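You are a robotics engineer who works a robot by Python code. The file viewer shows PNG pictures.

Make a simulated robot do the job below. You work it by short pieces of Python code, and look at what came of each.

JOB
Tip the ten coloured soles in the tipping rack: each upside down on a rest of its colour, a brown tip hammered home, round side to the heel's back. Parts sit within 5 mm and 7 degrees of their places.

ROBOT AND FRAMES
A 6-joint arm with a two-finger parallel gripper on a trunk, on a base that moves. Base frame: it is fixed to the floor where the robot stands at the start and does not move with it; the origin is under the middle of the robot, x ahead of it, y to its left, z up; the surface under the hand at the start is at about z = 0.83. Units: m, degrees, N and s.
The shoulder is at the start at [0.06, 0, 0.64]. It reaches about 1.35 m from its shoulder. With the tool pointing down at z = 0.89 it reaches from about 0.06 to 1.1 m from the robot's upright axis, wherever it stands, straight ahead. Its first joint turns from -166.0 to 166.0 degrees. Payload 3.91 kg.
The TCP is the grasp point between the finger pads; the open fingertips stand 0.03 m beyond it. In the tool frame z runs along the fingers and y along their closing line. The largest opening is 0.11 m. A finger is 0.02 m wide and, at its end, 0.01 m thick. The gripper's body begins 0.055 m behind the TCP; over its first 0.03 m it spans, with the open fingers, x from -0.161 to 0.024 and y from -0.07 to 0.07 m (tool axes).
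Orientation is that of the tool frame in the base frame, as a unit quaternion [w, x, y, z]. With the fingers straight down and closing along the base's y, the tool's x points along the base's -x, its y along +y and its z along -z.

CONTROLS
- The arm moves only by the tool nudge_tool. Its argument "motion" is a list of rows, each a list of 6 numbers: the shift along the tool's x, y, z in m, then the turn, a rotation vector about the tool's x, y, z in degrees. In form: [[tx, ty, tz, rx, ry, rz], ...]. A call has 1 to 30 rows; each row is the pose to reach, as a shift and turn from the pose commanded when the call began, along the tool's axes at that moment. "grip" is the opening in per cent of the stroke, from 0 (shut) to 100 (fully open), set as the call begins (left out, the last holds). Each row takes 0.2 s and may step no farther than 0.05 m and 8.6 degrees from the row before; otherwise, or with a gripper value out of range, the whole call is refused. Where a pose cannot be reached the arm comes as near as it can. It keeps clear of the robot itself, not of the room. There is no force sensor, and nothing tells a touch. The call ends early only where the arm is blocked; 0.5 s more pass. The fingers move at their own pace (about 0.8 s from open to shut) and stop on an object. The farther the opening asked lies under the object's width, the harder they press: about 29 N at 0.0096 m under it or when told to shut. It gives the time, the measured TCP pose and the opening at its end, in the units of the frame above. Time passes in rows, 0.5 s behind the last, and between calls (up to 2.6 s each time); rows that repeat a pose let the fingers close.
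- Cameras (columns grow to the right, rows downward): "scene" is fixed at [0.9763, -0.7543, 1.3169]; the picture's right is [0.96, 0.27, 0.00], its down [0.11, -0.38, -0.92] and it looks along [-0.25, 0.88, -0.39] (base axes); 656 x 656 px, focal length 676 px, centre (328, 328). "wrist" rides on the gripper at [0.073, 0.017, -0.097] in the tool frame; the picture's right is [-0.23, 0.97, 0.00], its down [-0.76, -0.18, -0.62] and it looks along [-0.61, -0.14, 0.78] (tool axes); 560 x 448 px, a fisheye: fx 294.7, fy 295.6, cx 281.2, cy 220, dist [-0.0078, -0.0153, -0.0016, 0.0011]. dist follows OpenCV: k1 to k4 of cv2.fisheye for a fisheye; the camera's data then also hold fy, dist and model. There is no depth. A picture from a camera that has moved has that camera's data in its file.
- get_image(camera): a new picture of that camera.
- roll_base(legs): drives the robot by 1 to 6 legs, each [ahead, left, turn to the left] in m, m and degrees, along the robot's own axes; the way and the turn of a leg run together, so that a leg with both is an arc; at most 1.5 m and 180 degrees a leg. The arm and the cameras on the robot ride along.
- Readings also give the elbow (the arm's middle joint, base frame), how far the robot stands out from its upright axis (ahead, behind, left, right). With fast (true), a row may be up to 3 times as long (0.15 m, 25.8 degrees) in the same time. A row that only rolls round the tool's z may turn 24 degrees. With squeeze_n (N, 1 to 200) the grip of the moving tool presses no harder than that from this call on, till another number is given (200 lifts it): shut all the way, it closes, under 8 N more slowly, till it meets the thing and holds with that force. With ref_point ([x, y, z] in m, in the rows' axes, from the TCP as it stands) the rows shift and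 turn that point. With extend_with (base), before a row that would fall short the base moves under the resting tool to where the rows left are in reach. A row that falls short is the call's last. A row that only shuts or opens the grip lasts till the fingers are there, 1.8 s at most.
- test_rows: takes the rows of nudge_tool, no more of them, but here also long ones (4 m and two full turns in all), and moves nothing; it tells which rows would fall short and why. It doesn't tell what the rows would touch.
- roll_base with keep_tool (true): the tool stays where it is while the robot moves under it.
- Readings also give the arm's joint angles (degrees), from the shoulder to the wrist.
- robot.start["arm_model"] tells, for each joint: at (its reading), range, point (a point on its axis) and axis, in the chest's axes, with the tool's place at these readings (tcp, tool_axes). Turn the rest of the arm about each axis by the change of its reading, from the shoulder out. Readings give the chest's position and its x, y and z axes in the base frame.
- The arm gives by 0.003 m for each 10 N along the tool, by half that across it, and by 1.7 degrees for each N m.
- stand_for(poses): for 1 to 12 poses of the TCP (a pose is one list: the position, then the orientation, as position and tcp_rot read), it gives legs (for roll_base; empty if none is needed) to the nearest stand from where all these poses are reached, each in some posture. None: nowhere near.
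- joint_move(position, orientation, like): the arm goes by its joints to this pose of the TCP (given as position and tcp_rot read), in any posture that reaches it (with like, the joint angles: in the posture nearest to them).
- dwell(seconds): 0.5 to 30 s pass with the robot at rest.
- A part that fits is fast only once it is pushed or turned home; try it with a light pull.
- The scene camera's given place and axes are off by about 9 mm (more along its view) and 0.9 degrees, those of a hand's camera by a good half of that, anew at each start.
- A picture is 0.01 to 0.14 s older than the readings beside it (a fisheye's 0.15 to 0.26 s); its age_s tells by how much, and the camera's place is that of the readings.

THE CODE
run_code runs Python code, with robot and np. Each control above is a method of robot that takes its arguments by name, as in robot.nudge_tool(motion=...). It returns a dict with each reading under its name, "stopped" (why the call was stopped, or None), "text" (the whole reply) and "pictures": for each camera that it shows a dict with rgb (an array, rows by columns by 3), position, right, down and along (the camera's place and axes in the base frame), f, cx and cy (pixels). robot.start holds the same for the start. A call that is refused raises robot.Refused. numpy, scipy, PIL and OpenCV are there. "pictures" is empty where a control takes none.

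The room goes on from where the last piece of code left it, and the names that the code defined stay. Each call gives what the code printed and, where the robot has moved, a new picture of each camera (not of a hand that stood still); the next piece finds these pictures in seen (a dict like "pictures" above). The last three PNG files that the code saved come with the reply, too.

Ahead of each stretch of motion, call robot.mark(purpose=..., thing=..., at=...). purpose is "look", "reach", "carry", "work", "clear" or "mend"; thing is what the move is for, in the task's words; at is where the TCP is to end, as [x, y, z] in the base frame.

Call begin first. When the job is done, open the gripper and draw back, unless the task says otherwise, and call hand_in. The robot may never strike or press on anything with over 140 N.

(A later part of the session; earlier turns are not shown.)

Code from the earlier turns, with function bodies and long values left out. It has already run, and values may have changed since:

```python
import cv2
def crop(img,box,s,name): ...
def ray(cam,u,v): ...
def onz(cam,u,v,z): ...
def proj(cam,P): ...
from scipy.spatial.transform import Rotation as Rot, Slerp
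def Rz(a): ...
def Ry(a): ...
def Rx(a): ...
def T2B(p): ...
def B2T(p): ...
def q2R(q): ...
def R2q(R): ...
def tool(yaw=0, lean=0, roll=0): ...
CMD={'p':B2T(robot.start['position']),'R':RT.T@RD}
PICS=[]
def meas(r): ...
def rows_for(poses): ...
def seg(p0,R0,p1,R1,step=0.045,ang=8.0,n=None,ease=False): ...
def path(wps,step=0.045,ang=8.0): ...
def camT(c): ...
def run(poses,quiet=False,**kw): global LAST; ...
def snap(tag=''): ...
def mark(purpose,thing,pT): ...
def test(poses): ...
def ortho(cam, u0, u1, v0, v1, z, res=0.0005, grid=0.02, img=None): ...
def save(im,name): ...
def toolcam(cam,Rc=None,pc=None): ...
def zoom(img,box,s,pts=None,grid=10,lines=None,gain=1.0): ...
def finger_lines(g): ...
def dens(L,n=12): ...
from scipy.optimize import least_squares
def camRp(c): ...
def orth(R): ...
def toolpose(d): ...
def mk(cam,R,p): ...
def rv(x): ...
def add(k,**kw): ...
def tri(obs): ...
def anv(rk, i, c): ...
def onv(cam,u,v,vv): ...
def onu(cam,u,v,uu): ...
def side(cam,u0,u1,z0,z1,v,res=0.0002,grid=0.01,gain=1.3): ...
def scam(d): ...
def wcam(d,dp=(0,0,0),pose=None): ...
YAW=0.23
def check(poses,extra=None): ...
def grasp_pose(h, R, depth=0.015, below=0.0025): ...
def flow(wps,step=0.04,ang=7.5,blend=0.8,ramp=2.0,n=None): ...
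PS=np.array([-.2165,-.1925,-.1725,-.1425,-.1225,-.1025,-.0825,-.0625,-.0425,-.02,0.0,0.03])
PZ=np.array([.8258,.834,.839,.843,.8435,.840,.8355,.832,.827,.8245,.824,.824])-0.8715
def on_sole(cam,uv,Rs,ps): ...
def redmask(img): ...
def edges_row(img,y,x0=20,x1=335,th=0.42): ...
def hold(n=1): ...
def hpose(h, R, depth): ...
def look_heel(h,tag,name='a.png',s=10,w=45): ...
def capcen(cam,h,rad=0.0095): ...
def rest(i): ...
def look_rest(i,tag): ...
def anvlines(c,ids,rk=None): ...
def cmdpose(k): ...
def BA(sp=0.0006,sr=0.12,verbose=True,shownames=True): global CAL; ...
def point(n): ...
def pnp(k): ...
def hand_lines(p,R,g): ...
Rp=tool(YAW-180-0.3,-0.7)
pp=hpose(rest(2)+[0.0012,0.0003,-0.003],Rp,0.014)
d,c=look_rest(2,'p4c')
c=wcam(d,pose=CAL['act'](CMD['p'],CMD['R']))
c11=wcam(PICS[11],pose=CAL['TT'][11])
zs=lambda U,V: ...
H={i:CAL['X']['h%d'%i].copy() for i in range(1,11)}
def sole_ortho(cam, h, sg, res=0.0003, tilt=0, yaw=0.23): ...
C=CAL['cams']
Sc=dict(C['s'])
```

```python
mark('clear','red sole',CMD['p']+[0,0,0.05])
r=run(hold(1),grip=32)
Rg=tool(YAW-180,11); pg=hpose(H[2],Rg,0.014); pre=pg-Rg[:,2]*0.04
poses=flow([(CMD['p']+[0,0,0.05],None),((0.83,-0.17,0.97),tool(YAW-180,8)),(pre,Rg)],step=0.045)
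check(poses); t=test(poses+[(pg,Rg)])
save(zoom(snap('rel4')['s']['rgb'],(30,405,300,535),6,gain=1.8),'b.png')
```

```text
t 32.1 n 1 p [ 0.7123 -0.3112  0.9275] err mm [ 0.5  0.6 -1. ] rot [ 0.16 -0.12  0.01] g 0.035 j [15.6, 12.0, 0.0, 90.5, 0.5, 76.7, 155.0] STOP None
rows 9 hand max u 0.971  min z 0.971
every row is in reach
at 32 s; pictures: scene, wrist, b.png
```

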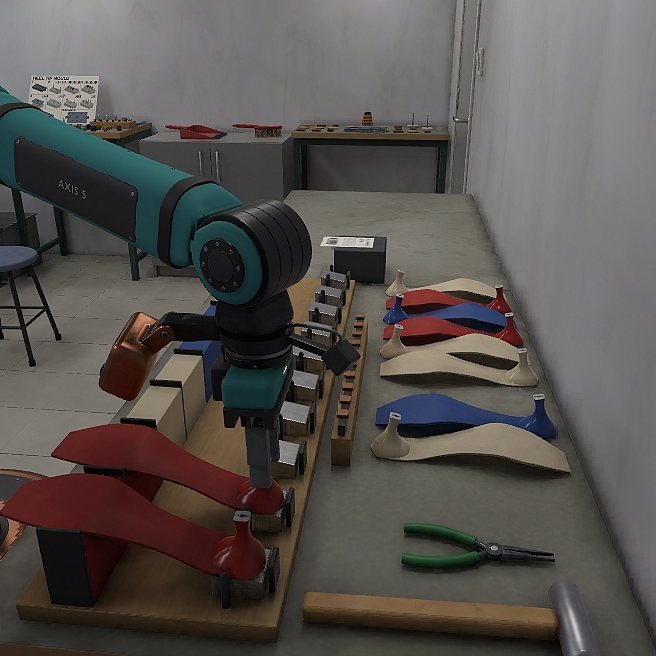

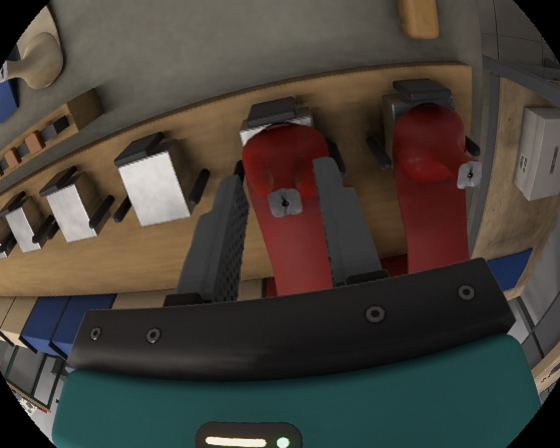

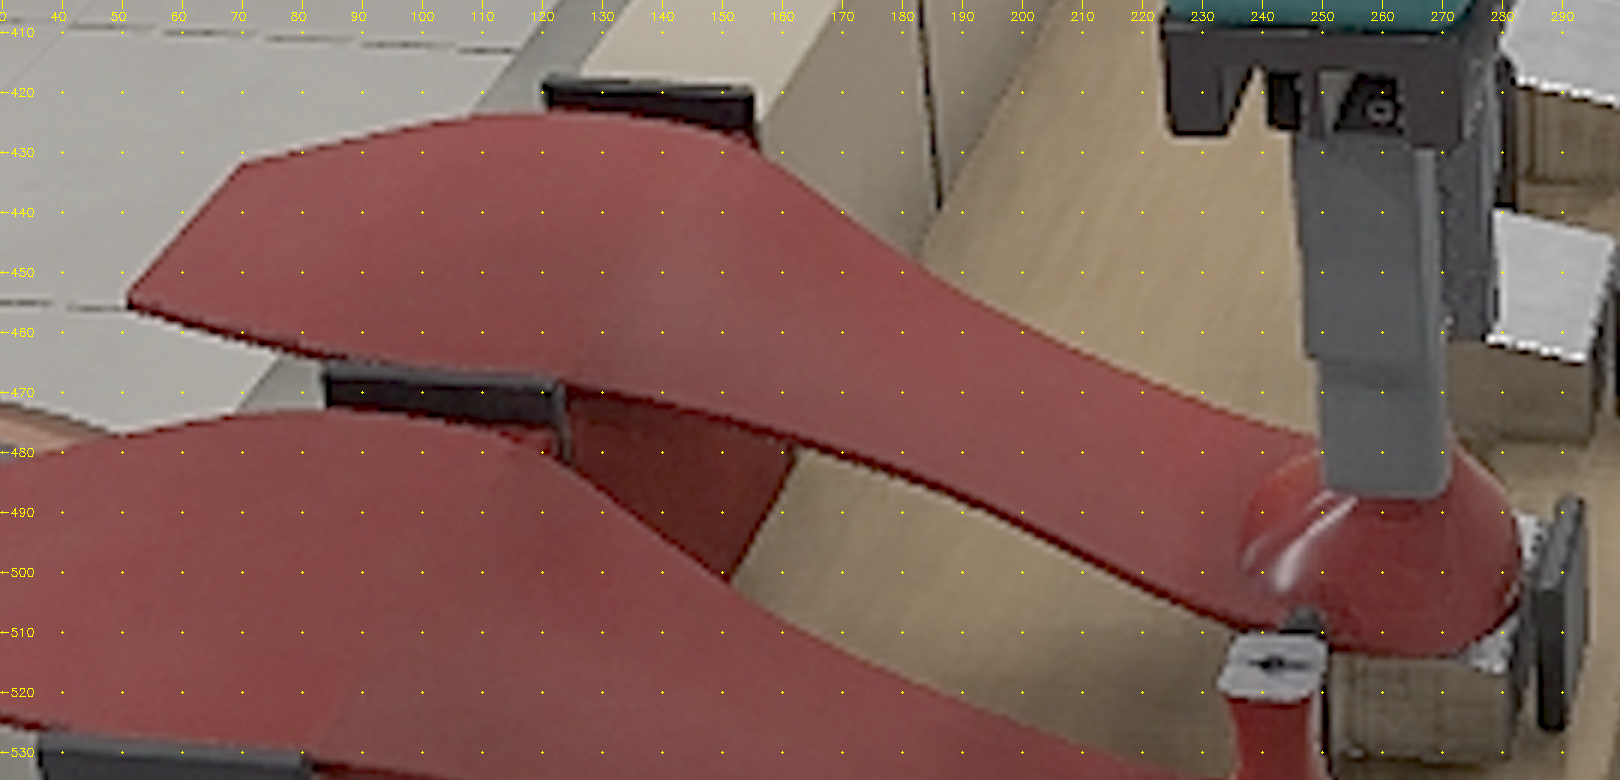

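```python
def edge_pts(img,A,B,n=8,rng=5.0,pol=1):
    """sub-pixel edge points across image curve samples"""
    pass
def profile(gray,p,nrm,rng):
    t=np.arange(-rng,rng+.01,0.25); xy=(p[None]+t[:,None]*nrm[None]).astype(np.float32)
    return t,cv2.remap(gray,xy[None,:,0],xy[None,:,1],cv2.INTER_CUBIC)[0]
def anvil_fit(k,ids,pose=None,rngs=(7,3,2),show=None):
    """camera pose from the edges of empty anvil tops (blue channel: steel against wood)"""
    dd=PICS[k]; p,R=CAL['act'](*cmdpose(k)) if pose is None else pose; e=np.zeros(6)
    gray=cv2.GaussianBlur(dd['w']['rgb'][...,2].astype(np.float32),(0,0),0.5)
    X=[];D=[];Cn=[]
    for i in ids:
        cs=[anv(CAL['rk'],i,q) for q in 'abcd']; cen=np.mean(cs,0)
        for a,b,nm in((0,1,'ab'),(1,2,'bc'),(3,0,'da')):
            for t in(np.linspace(.15,.85,6) if nm=='ab' else ([.08,.14,.6,.7,.8,.88] if nm=='bc' else [.12,.2,.3,.4,.86,.92])):
                X.append(cs[a]+(cs[b]-cs[a])*t); D.append((cs[b]-cs[a])*0.01); Cn.append(cen)
    X,D,Cn=map(np.array,(X,D,Cn)); cam=lambda e: wcam(dd,pose=(p+e[3:],rv(e[:3])@R))
    for rng in rngs:
        c=cam(e); q=proj(c,X); tn=proj(c,X+D)-q; nr=np.stack([tn[:,1],-tn[:,0]],1); nr/=np.linalg.norm(nr,axis=1)[:,None]
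        nr*=np.sign(((q-proj(c,Cn))*nr).sum(1))[:,None]; ok=[];Q=[]
        for j in range(len(X)):
            if not(6<q[j,0]<553 and 4<q[j,1]<290): continue
            t,f=profile(gray,q[j],nr[j],rng); g=-np.gradient(f,t); m=np.argmax(g)
            if g[m]<12 or m in(0,len(t)-1): continue
            w=np.clip(g-0.6*g[m],0,None)*(np.abs(t-t[m])<1.6); ok.append(j); Q.append(q[j]+nr[j]*(w@t/w.sum()))
        Q=np.array(Q)
        s=least_squares(lambda e:np.r_[((proj(cam(e),X[ok])-Q)*nr[ok]).sum(1)/0.4,e[:3]/0.3,e[3:]/0.004],e,x_scale='jac',loss='cauchy'); e=s.x
    sd=np.sqrt(np.diag(np.linalg.inv(s.jac.T@s.jac))); pt,Rt=p+e[3:],rv(e[:3])@R; pc,Rc=cmdpose(k)
    print(k,dd['tag'],len(ok),'true-cmd rot',np.round(Rot.from_matrix(Rt@Rc.T).as_rotvec(degrees=True),2),'mm',np.round((pt-pc)*1e3,1),'sd',np.round(sd[:3],2),np.round(sd[3:]*1e3,1),'med',np.round(np.median(np.abs(s.fun[:len(ok)]))*.4,2))
    if show: save(zoom(dd['w']['rgb'],(0,0,560,300),3,pts=Q,lines=anvlines(cam(e),ids)),show)
    return pt,Rt
for k in(11,13,14): T=anvil_fit(k,[3,4,5],show='a.png')
c=wcam(PICS[14],pose=T); S=CAL['cams']['s']
print('heel1',tri([(c,(469.3,174)),(S,(241.7,515.3))]),'heel2 on z',onz(c,284.5,203,0.916))
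save(zoom(c['rgb'],(230,140,490,240),6),'b.png')
```

```text
11 p4 52 true-cmd rot [-0.24  0.2   0.66] mm [ 0.2 -0.9  5.6] sd [0.17 0.25 0.13] [0.8 0.3 1. ] med 0.09
13 p4c 53 true-cmd rot [-0.01  1.12  0.36] mm [ 0.5 -2.3  3.9] sd [0.21 0.46 0.15] [1.2 0.4 1.2] med 0.12
14 rel4 54 true-cmd rot [0.09 0.24 0.29] mm [1.7 0.1 1.2] sd [0.18 0.26 0.14] [0.9 0.4 1.1] med 0.09
heel1 [ 0.7116 -0.4061  0.9168] heel2 on z [ 0.7127 -0.3141  0.916 ]
at 32 s; pictures: a.png, b.png
```

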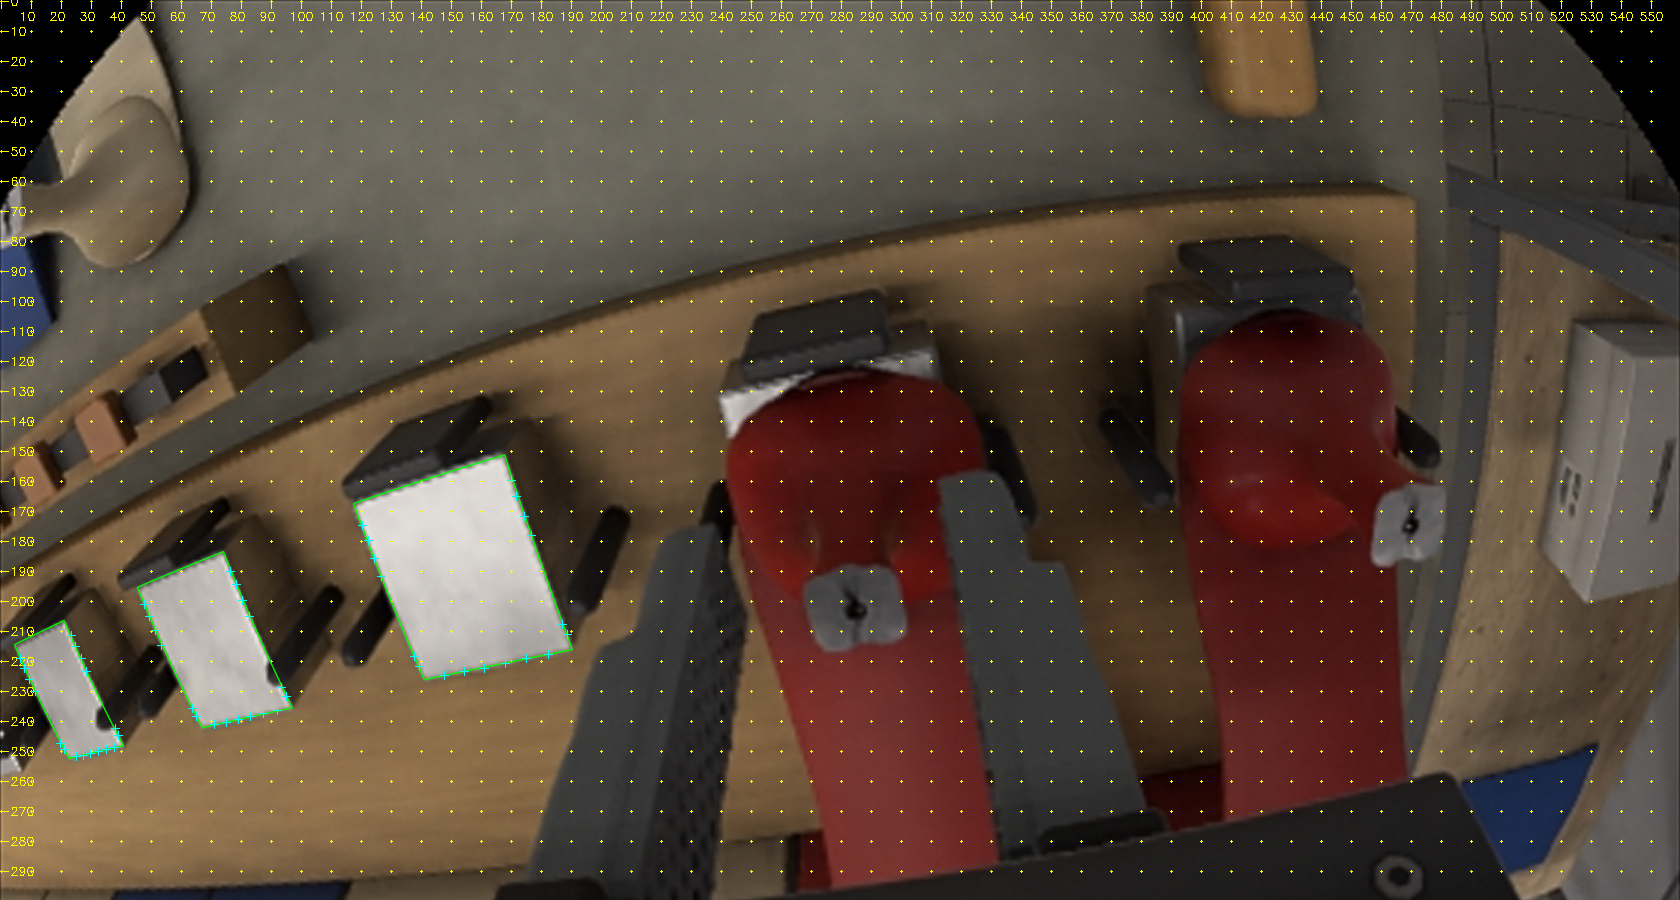

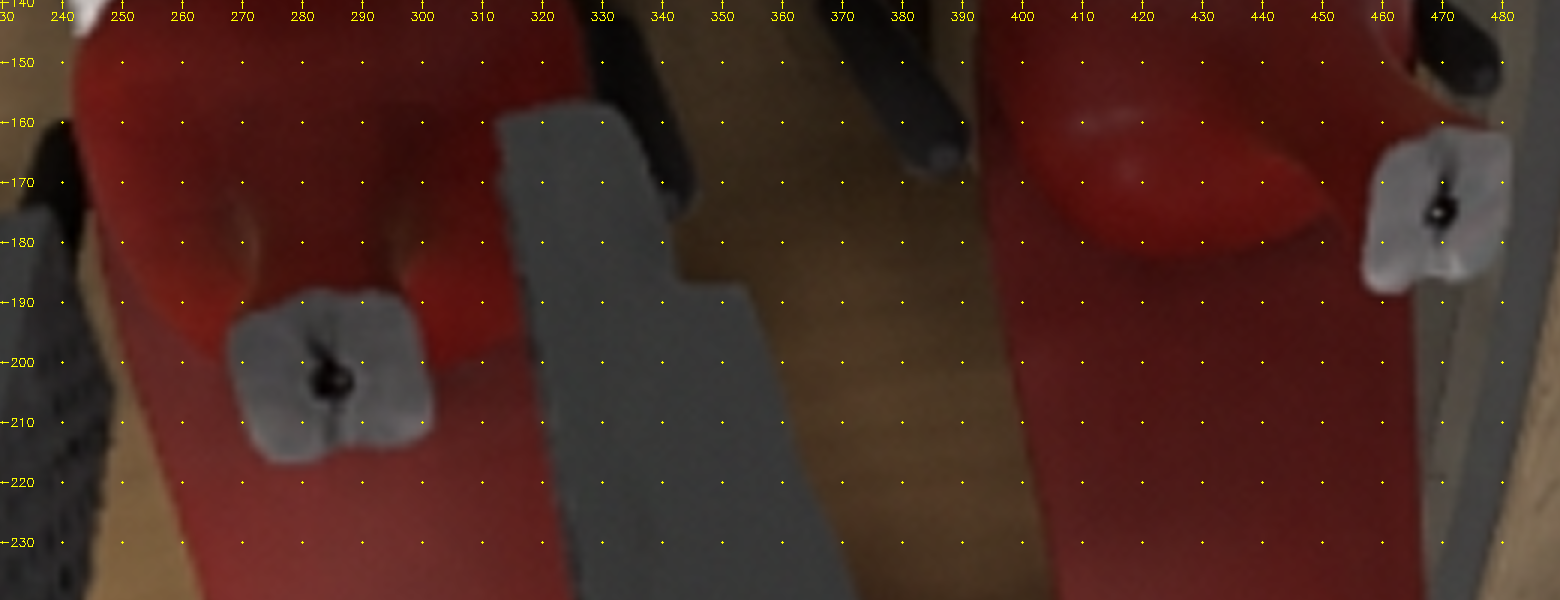

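```python
from scipy.interpolate import CubicSpline
def handmask(g,pad=3):
    m=np.zeros((448,560),np.uint8); tc=mk(PICS[0]['w'],CAL['Rc'],CAL['pc'])
    for s in(-1,1):
        y0=s*(g+0.0012)/2
        for t,z0,z1,xw in((0.0105,0.005,0.0302,0.0101),(0.016,-0.06,0.009,0.0112),(0.021,-0.06,-0.037,0.013)):
            q=proj(tc,np.array([[x,y0+s*y,z] for x in(-xw,xw) for y in(0,t) for z in np.linspace(z0,z1,5)]))
            cv2.fillConvexPoly(m,cv2.convexHull(q.astype(np.float32)).round().astype(np.int32),1)
    cv2.fillPoly(m,[np.array([[40,448],[66,365],[85,308],[180,304],[280,295],[380,280],[486,256],[517,320],[560,448]])],1)
    m[PICS[0]['w']['rgb'].max(-1)<6]=1
    return cv2.dilate(m,np.ones((2*pad+1,2*pad+1),np.uint8))>0
KS=np.array([-.2158,-.195,-.175,-.155,-.14,-.125,-.10,-.075,-.05,-.025,0.0,0.012])
SM=dict(wl=np.array([-17,-27,-34.5,-40,-42,-40,-31.5,-26.5,-24.8,-25.5,-26,-25])/1e3,wr=np.array([27,33.5,38,40.3,39.8,37,29.5,23.5,23,25,26,25])/1e3,z=np.interp(KS,PS,PZ))
SS=np.r_[np.linspace(-.21,-.004,42)]
def outline(M,ss=SS):
    z=CubicSpline(KS,M['z'])(ss); return np.vstack([np.stack([ss,CubicSpline(KS,M['wl'])(ss),z],1),np.stack([ss,CubicSpline(KS,M['wr'])(ss),z],1)])
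def find_edges(cam,Xw,Xw2,rng,mask=None,minG=6):
    img=cv2.GaussianBlur(cam['rgb'].astype(np.float32),(0,0),0.6); q=proj(cam,Xw); tn=proj(cam,Xw2)-q
    nr=np.stack([tn[:,1],-tn[:,0]],1); nr/=np.linalg.norm(nr,axis=1)[:,None]+1e-12
    t=np.arange(-rng,rng+.01,0.25); xy=(q[:,None]+t[None,:,None]*nr[:,None]).astype(np.float32)
    f=cv2.remap(img,xy[...,0],xy[...,1],cv2.INTER_CUBIC); g=np.linalg.norm(np.gradient(f,0.25,axis=1),axis=2)
    ok=[];Q=[]; h,w=img.shape[:2]
    for j in range(len(q)):
        if not(3<q[j,0]<w-4 and 3<q[j,1]<h-4): continue
        m=np.argmax(g[j])
        if m in(0,len(t)-1) or g[j,m]<minG: continue
        ww=np.clip(g[j]-0.6*g[j,m],0,None)*(np.abs(t-t[m])<1.3); e=q[j]+nr[j]*(ww@t/ww.sum())
        if mask is not None and (mask[int(np.clip(round(e[1]),0,h-1)),int(np.clip(round(e[0]),0,w-1))] or mask[int(round(q[j,1])),int(round(q[j,0]))]): continue
        ok.append(j); Q.append(e)
    return np.array(ok,int),np.array(Q).reshape(-1,2),nr[np.array(ok,int)]
C=CAL['cams']; GW={0:.1102,1:.0719,2:.0549,8:.0348,10:.0132}
views=[(1,[5,6,7,8,9,10]),(2,[1,2,3,4,5,6,7]),(8,[2,3,4,5,6]),(10,[2,5,6,7]),('s',[1])]
def spose(i,e): return H[i]+np.array([e[0],e[1],0]),Rz(YAW+(0 if i%2 else 180)+e[2])
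n=len(KS); x=np.r_[SM['wl'],SM['wr'],SM['z'],np.zeros(30)]; x00=x.copy()
unp=lambda x:(dict(wl=x[:n],wr=x[n:2*n],z=x[2*n:3*n]),x[3*n:].reshape(10,3))
for rng in(4,2.5,1.5):
    M,E=unp(x); O=outline(M); O2=outline(M,SS+0.001); data=[]
    for k,ids in views:
        mask=None if k=='s' else handmask(GW[k])
        for i in ids:
            p,R=spose(i,E[i-1]); ok,Q,nr=find_edges(C[k],p+O@R.T,p+O2@R.T,rng,mask)
            if len(ok): data.append((k,i,ok,Q,nr))
    def res(x):
        M,E=unp(x); O=outline(M); r=[]
        for k,i,ok,Q,nr in data:
            p,R=spose(i,E[i-1]); r.append(((proj(C[k],p+O[ok]@R.T)-Q)*nr).sum(1)/0.5)
        return np.concatenate(r+[(x[:3*n]-x00[:3*n])/0.004,E[:,0]/0.0003,E[:,1]/0.0005,E[:,2]/1.0])
    s=least_squares(res,x,x_scale='jac',loss='cauchy'); x=s.x
SM,SE=unp(x); print({k:np.round(v*1e3,1) for k,v in SM.items()}); print(np.round(SE*[1e3,1e3,1],2)); print('med',np.median(np.abs(s.fun))*.5)
O=outline(SM); print('ball',O[:42,1].min(),O[42:,1].max())
Ls=[]
for i in range(1,11):
    p,R=spose(i,SE[i-1]); q=proj(C[1],p+O@R.T); Ls+=[q[:42],q[42:]]
save(zoom(C[1]['rgb'],(100,70,520,290),4,lines=Ls,grid=0),'a.png')
```

```text
{'wl': array([-16.3, -26.8, -35.4, -40.4, -41.2, -38.5, -31.3, -25.9, -24.3, -25.5, -26.5, -24.9]), 'wr': array([26.9, 34.1, 39. , 40.7, 39.4, 36.2, 27.8, 22.9, 23.4, 25.6, 26.5, 25.2]), 'z': array([-46.4, -39.5, -32.4, -27.8, -24.9, -24.1, -28.6, -34.7, -40.8, -46.3, -46.7, -45.7])}
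[[-0.15 -1.67 -0.38]
 [-0.01  0.22 -0.79]
 [ 0.74  0.03 -0.22]
 [ 0.31  0.21 -0.16]
 [ 0.42  0.24 -0.03]
 [-0.03 -0.13  0.78]
 [ 0.88  0.18  0.47]
 [ 0.13 -0.15 -0.23]
 [ 0.07 -0.72  0.86]
 [ 0.07 -0.15 -0.46]]
med 0.17010024852654188
ball -0.04128472390562325 0.04064743965491552
at 32 s; pictures: a.png
```

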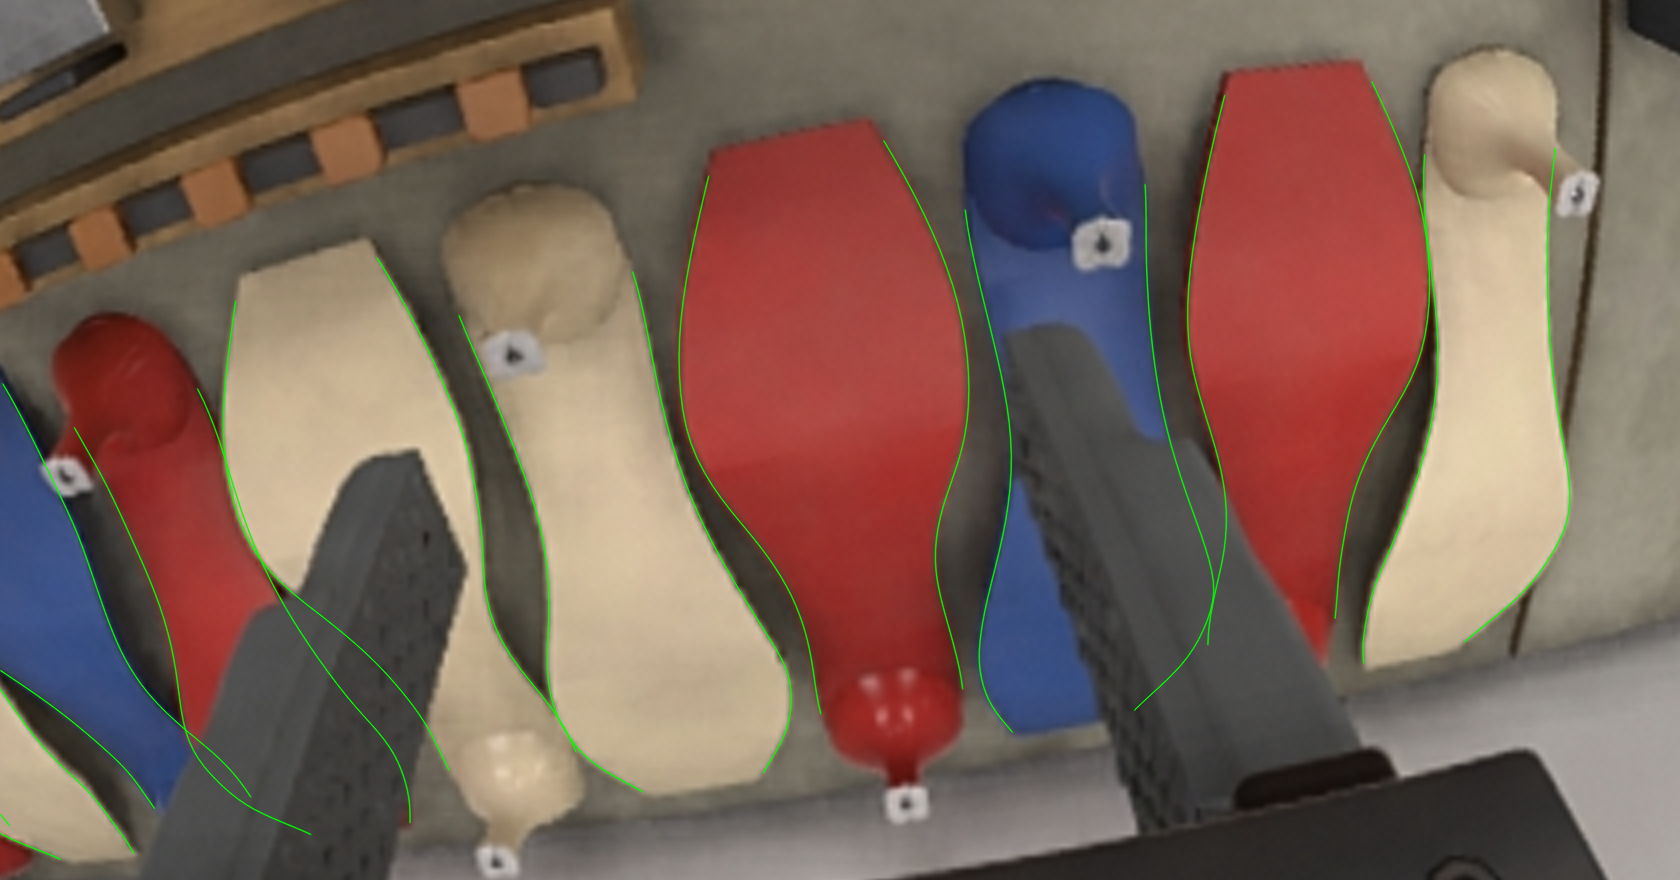

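```python
def fit_sole(cams,p0,R0,sig=(.001,.001,.0007,0.7,1.0,2.0),holes=None,show=None,rngs=(5,3,1.5),box=None,lab=''):
    """cams: list of (cam,mask); p0,R0 first guess of the sole frame; turns are about the sole's own axes"""
    O=outline(SM); O2=outline(SM,SS+0.001); e=np.zeros(6); pose=lambda e:(p0+R0@e[:3],R0@rv(e[3:]))
    for rng in rngs:
        p,R=pose(e); data=[(c,)+find_edges(c,p+O@R.T,p+O2@R.T,rng,m) for c,m in cams]; data=[q for q in data if len(q[1])]
        def res(e):
            p,R=pose(e); r=[((proj(c,p+O[ok]@R.T)-Q)*nr).sum(1)/0.6 for c,ok,Q,nr in data]
            if holes: r+=[(proj(c,p)[0]-uv)/0.3 for c,uv in holes]
            return np.concatenate(r+[e/np.array(sig)])
        s=least_squares(res,e,x_scale='jac',loss='cauchy'); e=s.x
    p,R=pose(e); sd=np.sqrt(np.diag(np.linalg.inv(s.jac.T@s.jac)))
    print(lab,'heel',p,'d mm',np.round(e[:3]*1e3,1),'roll/pitch/yaw',np.round(e[3:],2),'sd',np.round(sd[3:],2),'n',sum(len(q[1]) for q in data))
    if show:
        c=cams[0][0]; q=proj(c,p+O@R.T); save(zoom(c['rgb'],box or (0,0,560,320),3,lines=[q[:42],q[42:]],pts=data[0][2] if data else None,grid=0,gain=1.3),show)
    return p,R
def ball(p,R): return p+R@np.array([-.148,0,-.027])
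c=wcam(PICS[14],pose=T); sc=scam(PICS[14])
for i,uv in((1,(469.3,174.8)),(2,(284.5,203))):
    p,R=fit_sole([(c,handmask(.035)),(sc,None)],rest(i)+[0.001,0,0.0005],Rz(YAW)@Ry(11.5),holes=[(c,uv)],lab='rest%d'%i); print('   ball',ball(p,R),'off mm',(ball(p,R)[1]-rest(i)[1])*1e3)
tc=mk(PICS[10]['w'],CAL['Rc'],CAL['pc'])
fit_sole([(tc,handmask(.0132))],np.array([0,0,.016]),tool(0,-11).T@Rz(180),holes=[(tc,(278.3,199))],lab='in hand')
mark('reach','beige sole',pg)
r=run(poses+[poses[-1]])
d,c=look_heel(H[2],'pre2')
```

```text
rest1 heel [ 0.7119 -0.4054  0.9163] d mm [-0.3 -1.3  0.2] roll/pitch/yaw [-0.47  1.13  0.92] sd [0.22 0.17 0.21] n 96
   ball [ 0.5616 -0.4086  0.9223] off mm -4.497009312350475
rest2 heel [ 0.7124 -0.314   0.9155] d mm [ 0.7 -1.9 -0.3] roll/pitch/yaw [-0.09  0.92 -0.25] sd [0.18 0.13 0.2 ] n 69
   ball [ 0.562 -0.314  0.921] off mm -1.938271788789525
in hand heel [ 0.0003 -0.0002  0.0161] d mm [ 0.3  0.2 -0. ] roll/pitch/yaw [-0.03  0.08  0.02] sd [0.35 1.   0.36] n 4
t 35.1 n 10 p [ 0.8551 -0.137   0.9245] err mm [ 1.4 -0.  -1.8] rot [ 0.23  0.15 -0.15] g 0.035 j [-0.7, 24.8, 0.0, 73.0, -1.5, 92.9, 171.4] STOP None
pic 15 pred [286.8864 160.0419] cam-cmd [ 0.9  4.1 -0.8]
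at 35 s; pictures: scene, wrist, a.png
```

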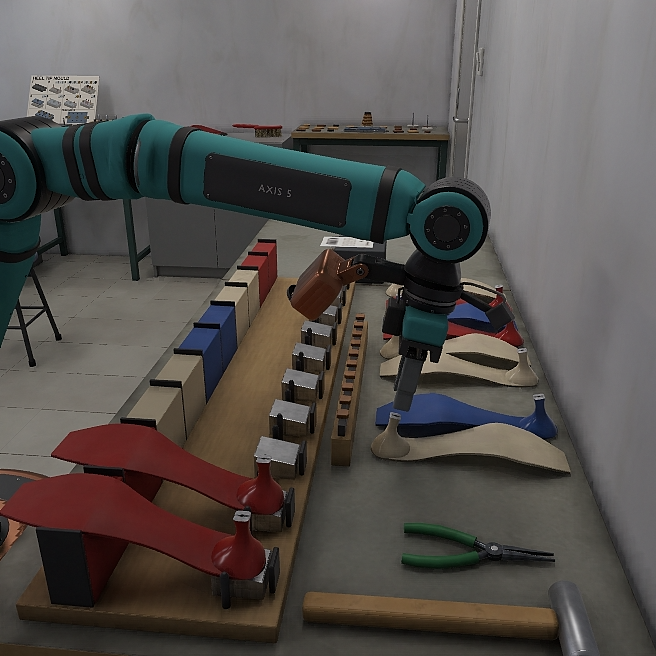

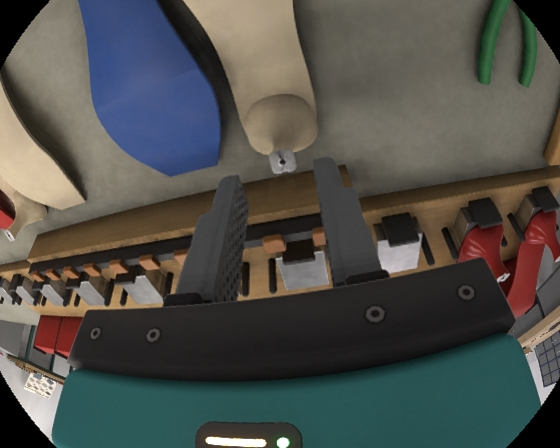

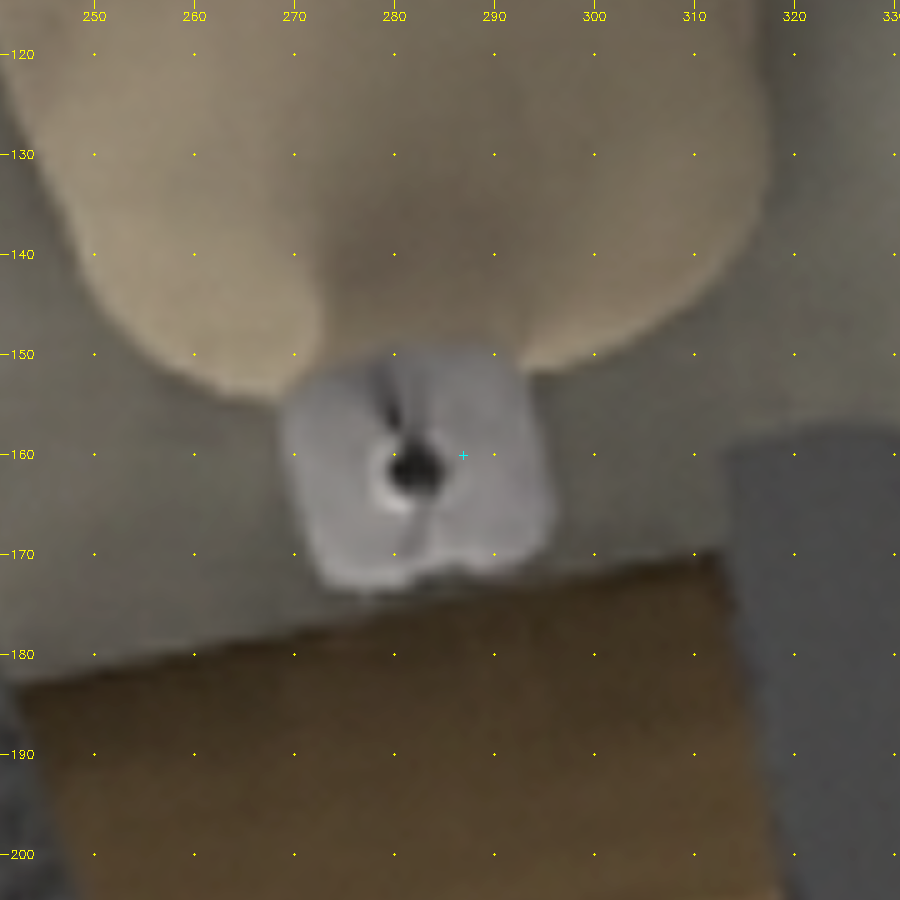

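```python
def rest(i):
    rk=CAL['rk']; q=Rz(rk[2])@np.array([0.004,(i-5.5)*rk[3],0]); return np.array([rk[0]+q[0],rk[1]+q[1],0.916])
def look_heel(h,tag,name='a.png',s=10,w=45):
    d=snap(tag); c=wcam(d,pose=(CMD['p'],CMD['R'])); q=proj(c,h)[0]; print('pic',len(PICS)-1,'pred',q,'cam-cmd',np.round((toolpose(d)[0]-CMD['p'])*1e3,1))
    save(zoom(c['rgb'],(q[0]-w,q[1]-w,q[0]+w,q[1]+w),s,pts=[q],gain=1.2),name); return d,c
def settle(poses,n=1): return poses+[poses[-1]]*n
mark('reach','beige sole',pg)
r=run(flow([(pg,Rg,1.5)]))
r=run(hold(1),grip=0)
dg=snap('g2')
assert 0.012<r['grip_width']<0.0145
Rp=tool(YAW,-2); pp=hpose(rest(3),Rp,0.014)
poses=flow([(pg+[0,0,0.08],Rg,1.3),((0.82,-0.15,1.02),tool(YAW-130,4)),((0.75,-0.20,1.02),tool(YAW-50,-1)),(pp+[-0.001,0,0.08],Rp),(pp+[0,0,0.014],Rp,1.5)],step=0.045,ang=13,blend=0.6)
check(poses)
mark('carry','beige sole',pp)
r=run(settle(poses,2),fast=True)
d=snap('a2'); tc=mk(d['w'],CAL['Rc'],CAL['pc'])
save(zoom(d['w']['rgb'],(140,40,420,300),4,gain=1.2),'b.png')
Rs0=Rg.T@Rz(YAW+180)
p,R=fit_sole([(tc,handmask(.0132))],np.array([0,0,.016]),Rs0,lab='in hand',show='a.png')
save(side(scam(d),0.46,0.80,0.82,1.0,rest(3)[1],res=0.00025,grid=0.02,gain=1.5),'c.png')
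```

```text
t 36.2 n 3 p [ 0.8466 -0.1377  0.8871] err mm [ 0.5 -0.6  0.1] rot [ 0.23  0.15 -0.15] g 0.035 j [-0.5, 24.3, 0.0, 77.7, -1.5, 88.7, 171.3] STOP None
t 36.7 n 1 p [ 0.8453 -0.1375  0.8861] err mm [-0.8 -0.4 -0.9] rot [ 0.24  0.26 -0.15] g 0.0129 j [-0.5, 24.3, 0.0, 77.7, -1.6, 88.8, 171.3] STOP None
rows 21 hand max u 0.963  min z 0.940
t 41.5 n 23 p [ 0.7132 -0.22    0.9442] err mm [ 1.8  0.1 -1.8] rot [ 0.05 -0.05 -0.17] g 0.0129 j [8.4, 9.7, 0.0, 91.8, -0.5, 80.4, -17.7] STOP None
in hand heel [ 0.0004 -0.0002  0.0159] d mm [-0.4 -0.2  0.1] roll/pitch/yaw [-0.11 -0.03 -0.24] sd [0.6  0.66 0.2 ] n 34
at 42 s; pictures: scene, wrist, b.png, a.png, c.png
```

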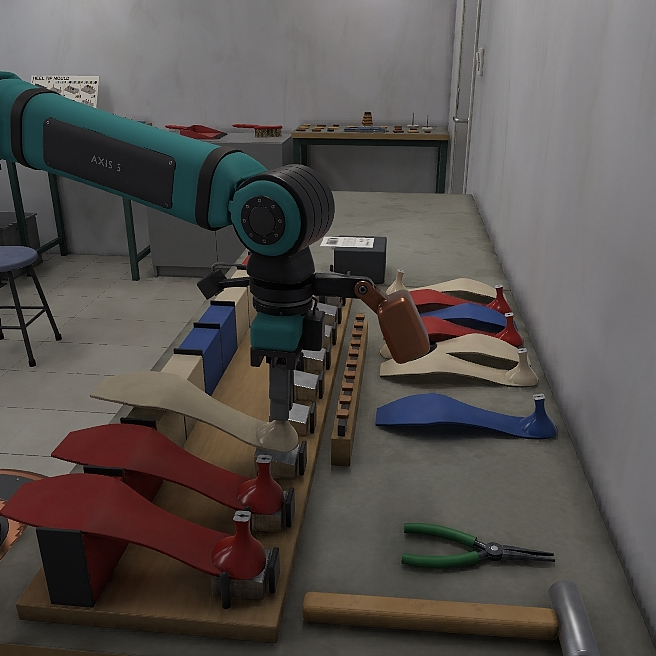

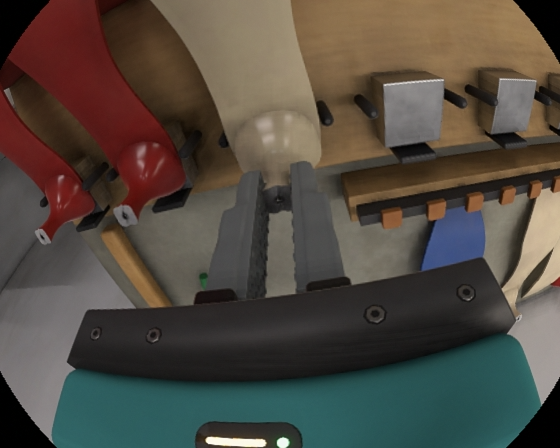

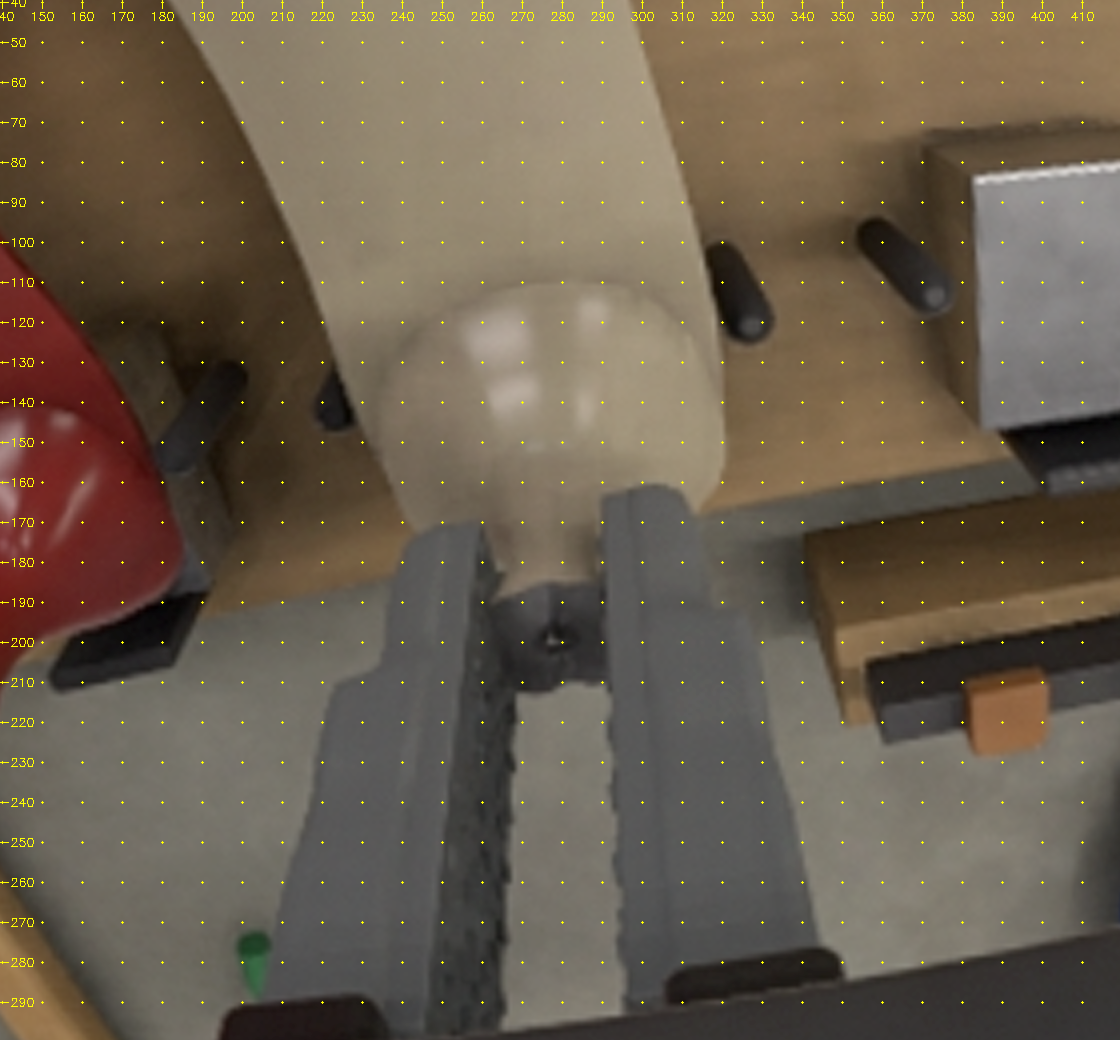

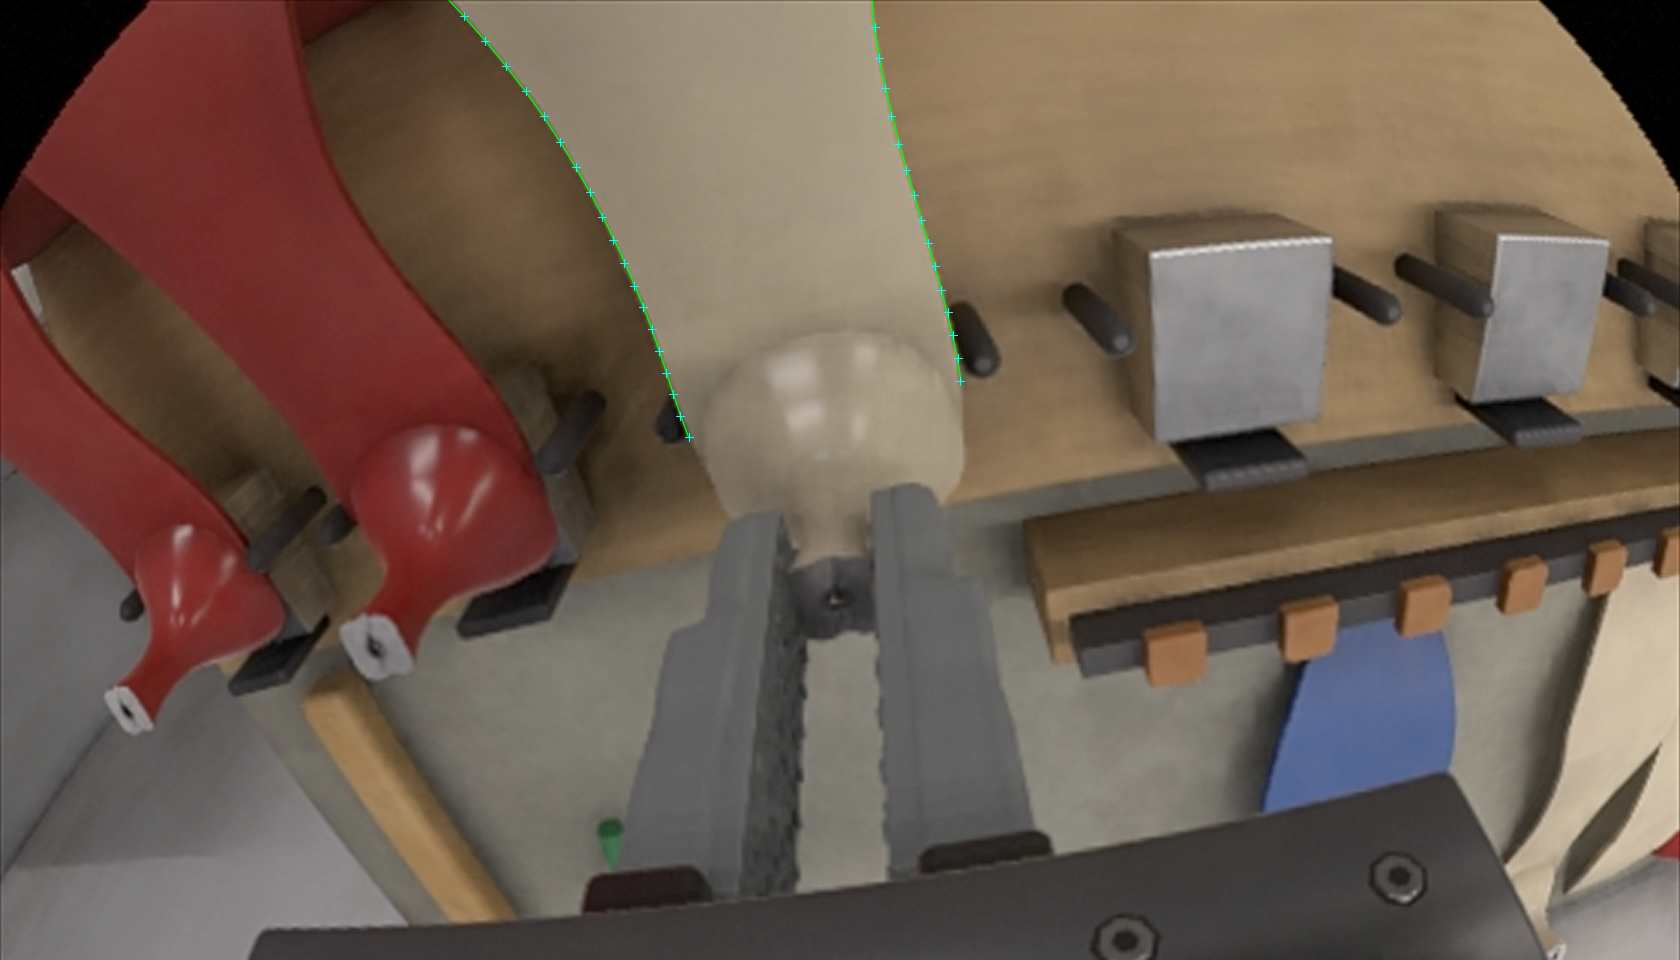

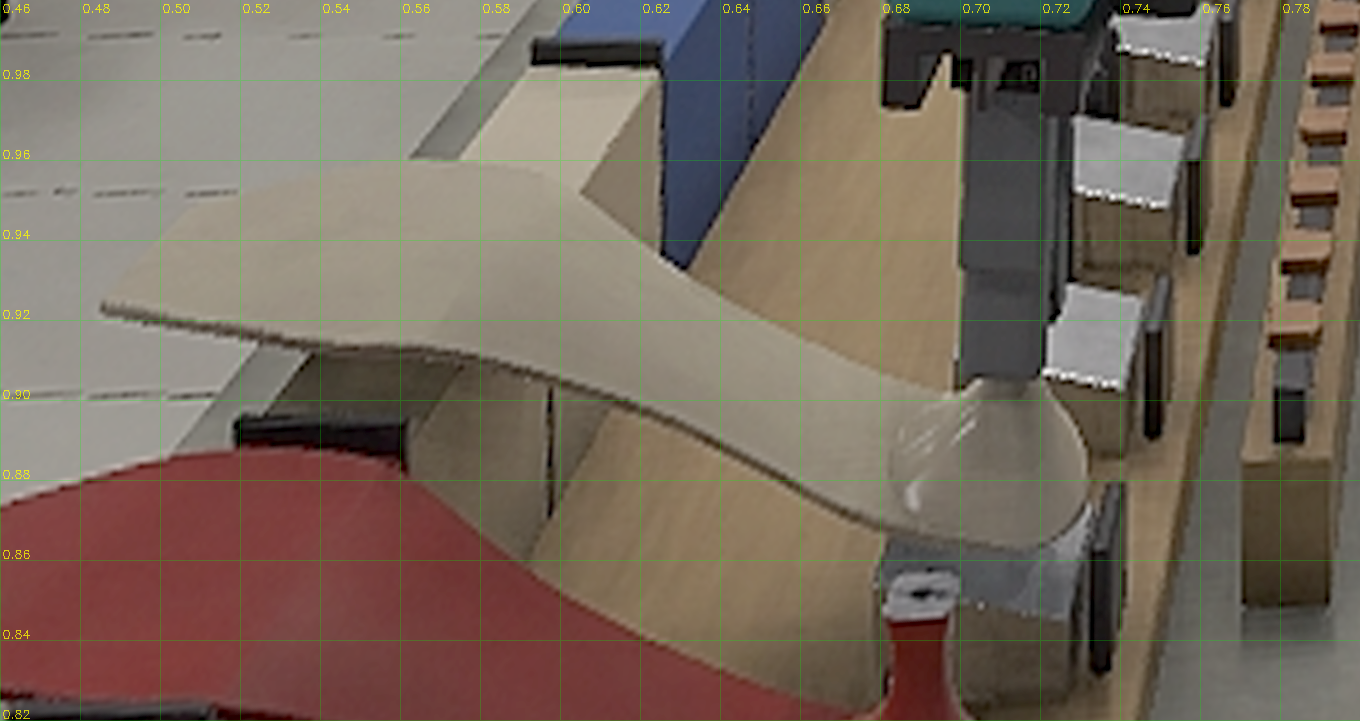

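```python
def place_target(i,Rs_tool,ps_tool,err_p=np.zeros(3),err_R=np.eye(3),tilt=12.3,dz=0.0):
    Rw=Rz(CAL['rk'][2])@Ry(tilt); R=Rw@Rs_tool.T
    # keep the hand's own roll level; take only yaw and pitch from the sole
    p=rest(i)+[0,0,dz]-R@ps_tool
    return p-err_p, err_R.T@R
T=anvil_fit(len(PICS)-1,[4,5,6],show='a.png')
pw,Rw=fit_sole([(wcam(d,pose=T),handmask(.0132)),(scam(d),None)],T[0]+T[1]@p,T[1]@R,sig=(.0007,.0005,.0007,.5,1,.5),lab='world')
print('ball off',(ball(pw,Rw)-rest(3))*1e3, Rot.from_matrix(Rw).as_euler('xyz',degrees=True))
```

```text
17 a2 36 true-cmd rot [-0.18  0.11 -0.62] mm [2.7 0.2 0.1] sd [0.26 0.27 0.12] [0.5 0.2 1.2] med 0.11
world heel [ 0.713  -0.2202  0.9296] d mm [-0.  -0.1 -0.7] roll/pitch/yaw [0.06 0.2  0.04] sd [0.18 0.12 0.12] n 112
ball off [-148.129     1.3949   21.2778] [-0.2848 13.2813 -0.635 ]
at 42 s; pictures: a.png
```

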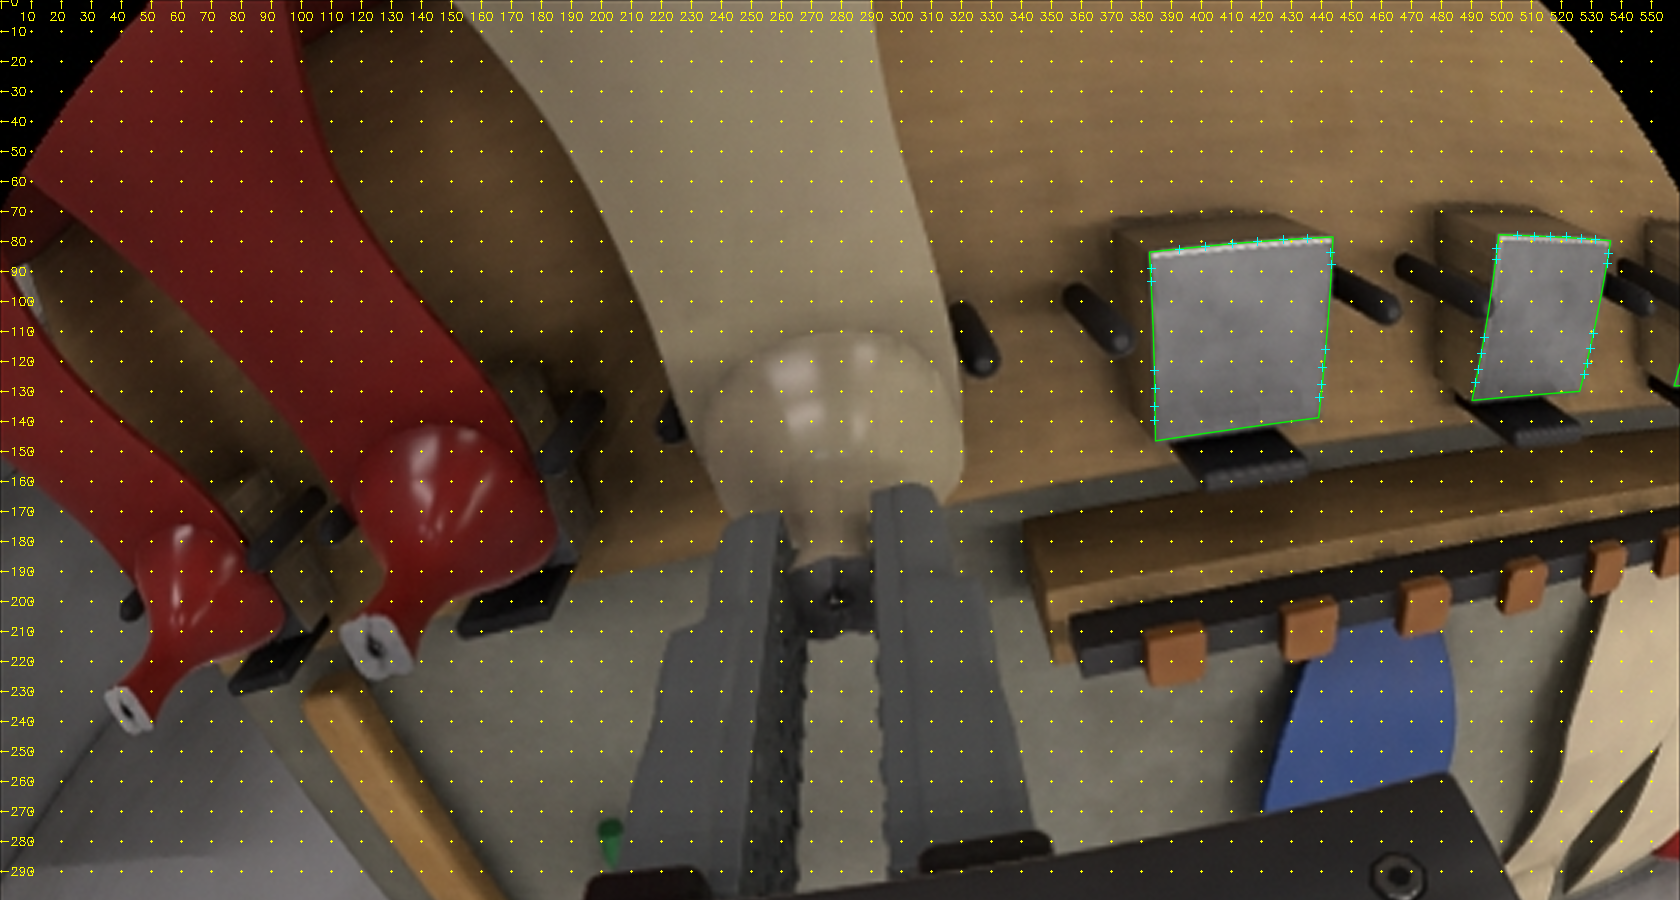

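```python
def seat(i,pw,Rw,ps_tool,tilt=12.4,dz=0.0):
    e=Rot.from_matrix(Rw).as_euler('xyz',degrees=True)
    dR=Rz(CAL['rk'][2])@Ry(tilt-e[1])@Rz(-e[2]); R=dR@CMD['R']
    hc=CMD['p']+CMD['R']@ps_tool+(rest(i)+[0,0,dz]-pw); return hc-R@ps_tool,R
pp,Rp=seat(3,pw,Rw,p)
mark('carry','beige sole',pp)
mid=pp+[0,0,0.008]
r=run([(mid,Rp),(pp+[0,0,0.002],Rp),(pp,Rp)])
mark('clear','beige sole',pp+[0,0,0.05])
r=run(hold(1),grip=32)
d=snap('rel2'); T=anvil_fit(len(PICS)-1,[4,5,6])
pw,Rw=fit_sole([(wcam(d,pose=T),handmask(.035)),(scam(d),None)],rest(3),Rz(YAW)@Ry(12.5),lab='world',show='a.png')
print('ball off',(ball(pw,Rw)-rest(3))*1e3, Rot.from_matrix(Rw).as_euler('xyz',degrees=True))
Rg=tool(YAW,54); pg=grasp_pose(H[3],Rg,depth=0.012,below=0.0005); pre=pg+np.array([-0.012,0,0.035])
poses=flow([(CMD['p']+[0,0,0.05],None),((0.86,-0.12,1.0),tool(YAW,32)),(pre,Rg)],step=0.045,ang=8)
check(poses); check([(pg,Rg)]); test(poses+[(pg,Rg)])
```

```text
t 42.5 n 3 p [ 0.7122 -0.221   0.9311] err mm [ 3.  -1.1 -1.3] rot [ 0.    0.03 -0.01] g 0.0129 j [8.4, 9.2, 0.0, 93.8, -0.5, 77.8, -18.8] STOP None
t 43.0 n 1 p [ 0.7119 -0.2206  0.9308] err mm [ 2.8 -0.6 -1.6] rot [-0.1   0.16 -0.01] g 0.0351 j [8.4, 9.2, 0.0, 93.9, -0.4, 77.8, -18.8] STOP None
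18 rel2 36 true-cmd rot [-0.38  0.03 -0.04] mm [ 1.6  0.8 -0.1] sd [0.39 0.31 0.14] [0.6 0.2 1.7] med 0.12
world heel [ 0.71   -0.2203  0.916 ] d mm [-0.8 -0.2 -0.2] roll/pitch/yaw [-0.1  -0.44  0.5 ] sd [0.2  0.11 0.12] n 112
ball off [-151.2377   -2.1633    4.4683] [ 0.013  12.0589  0.7419]
rows 12 hand max u 1.040  min z 0.904
rows 1 hand max u 1.052  min z 0.869
every row is in reach
at 43 s; pictures: scene, wrist, a.png
```

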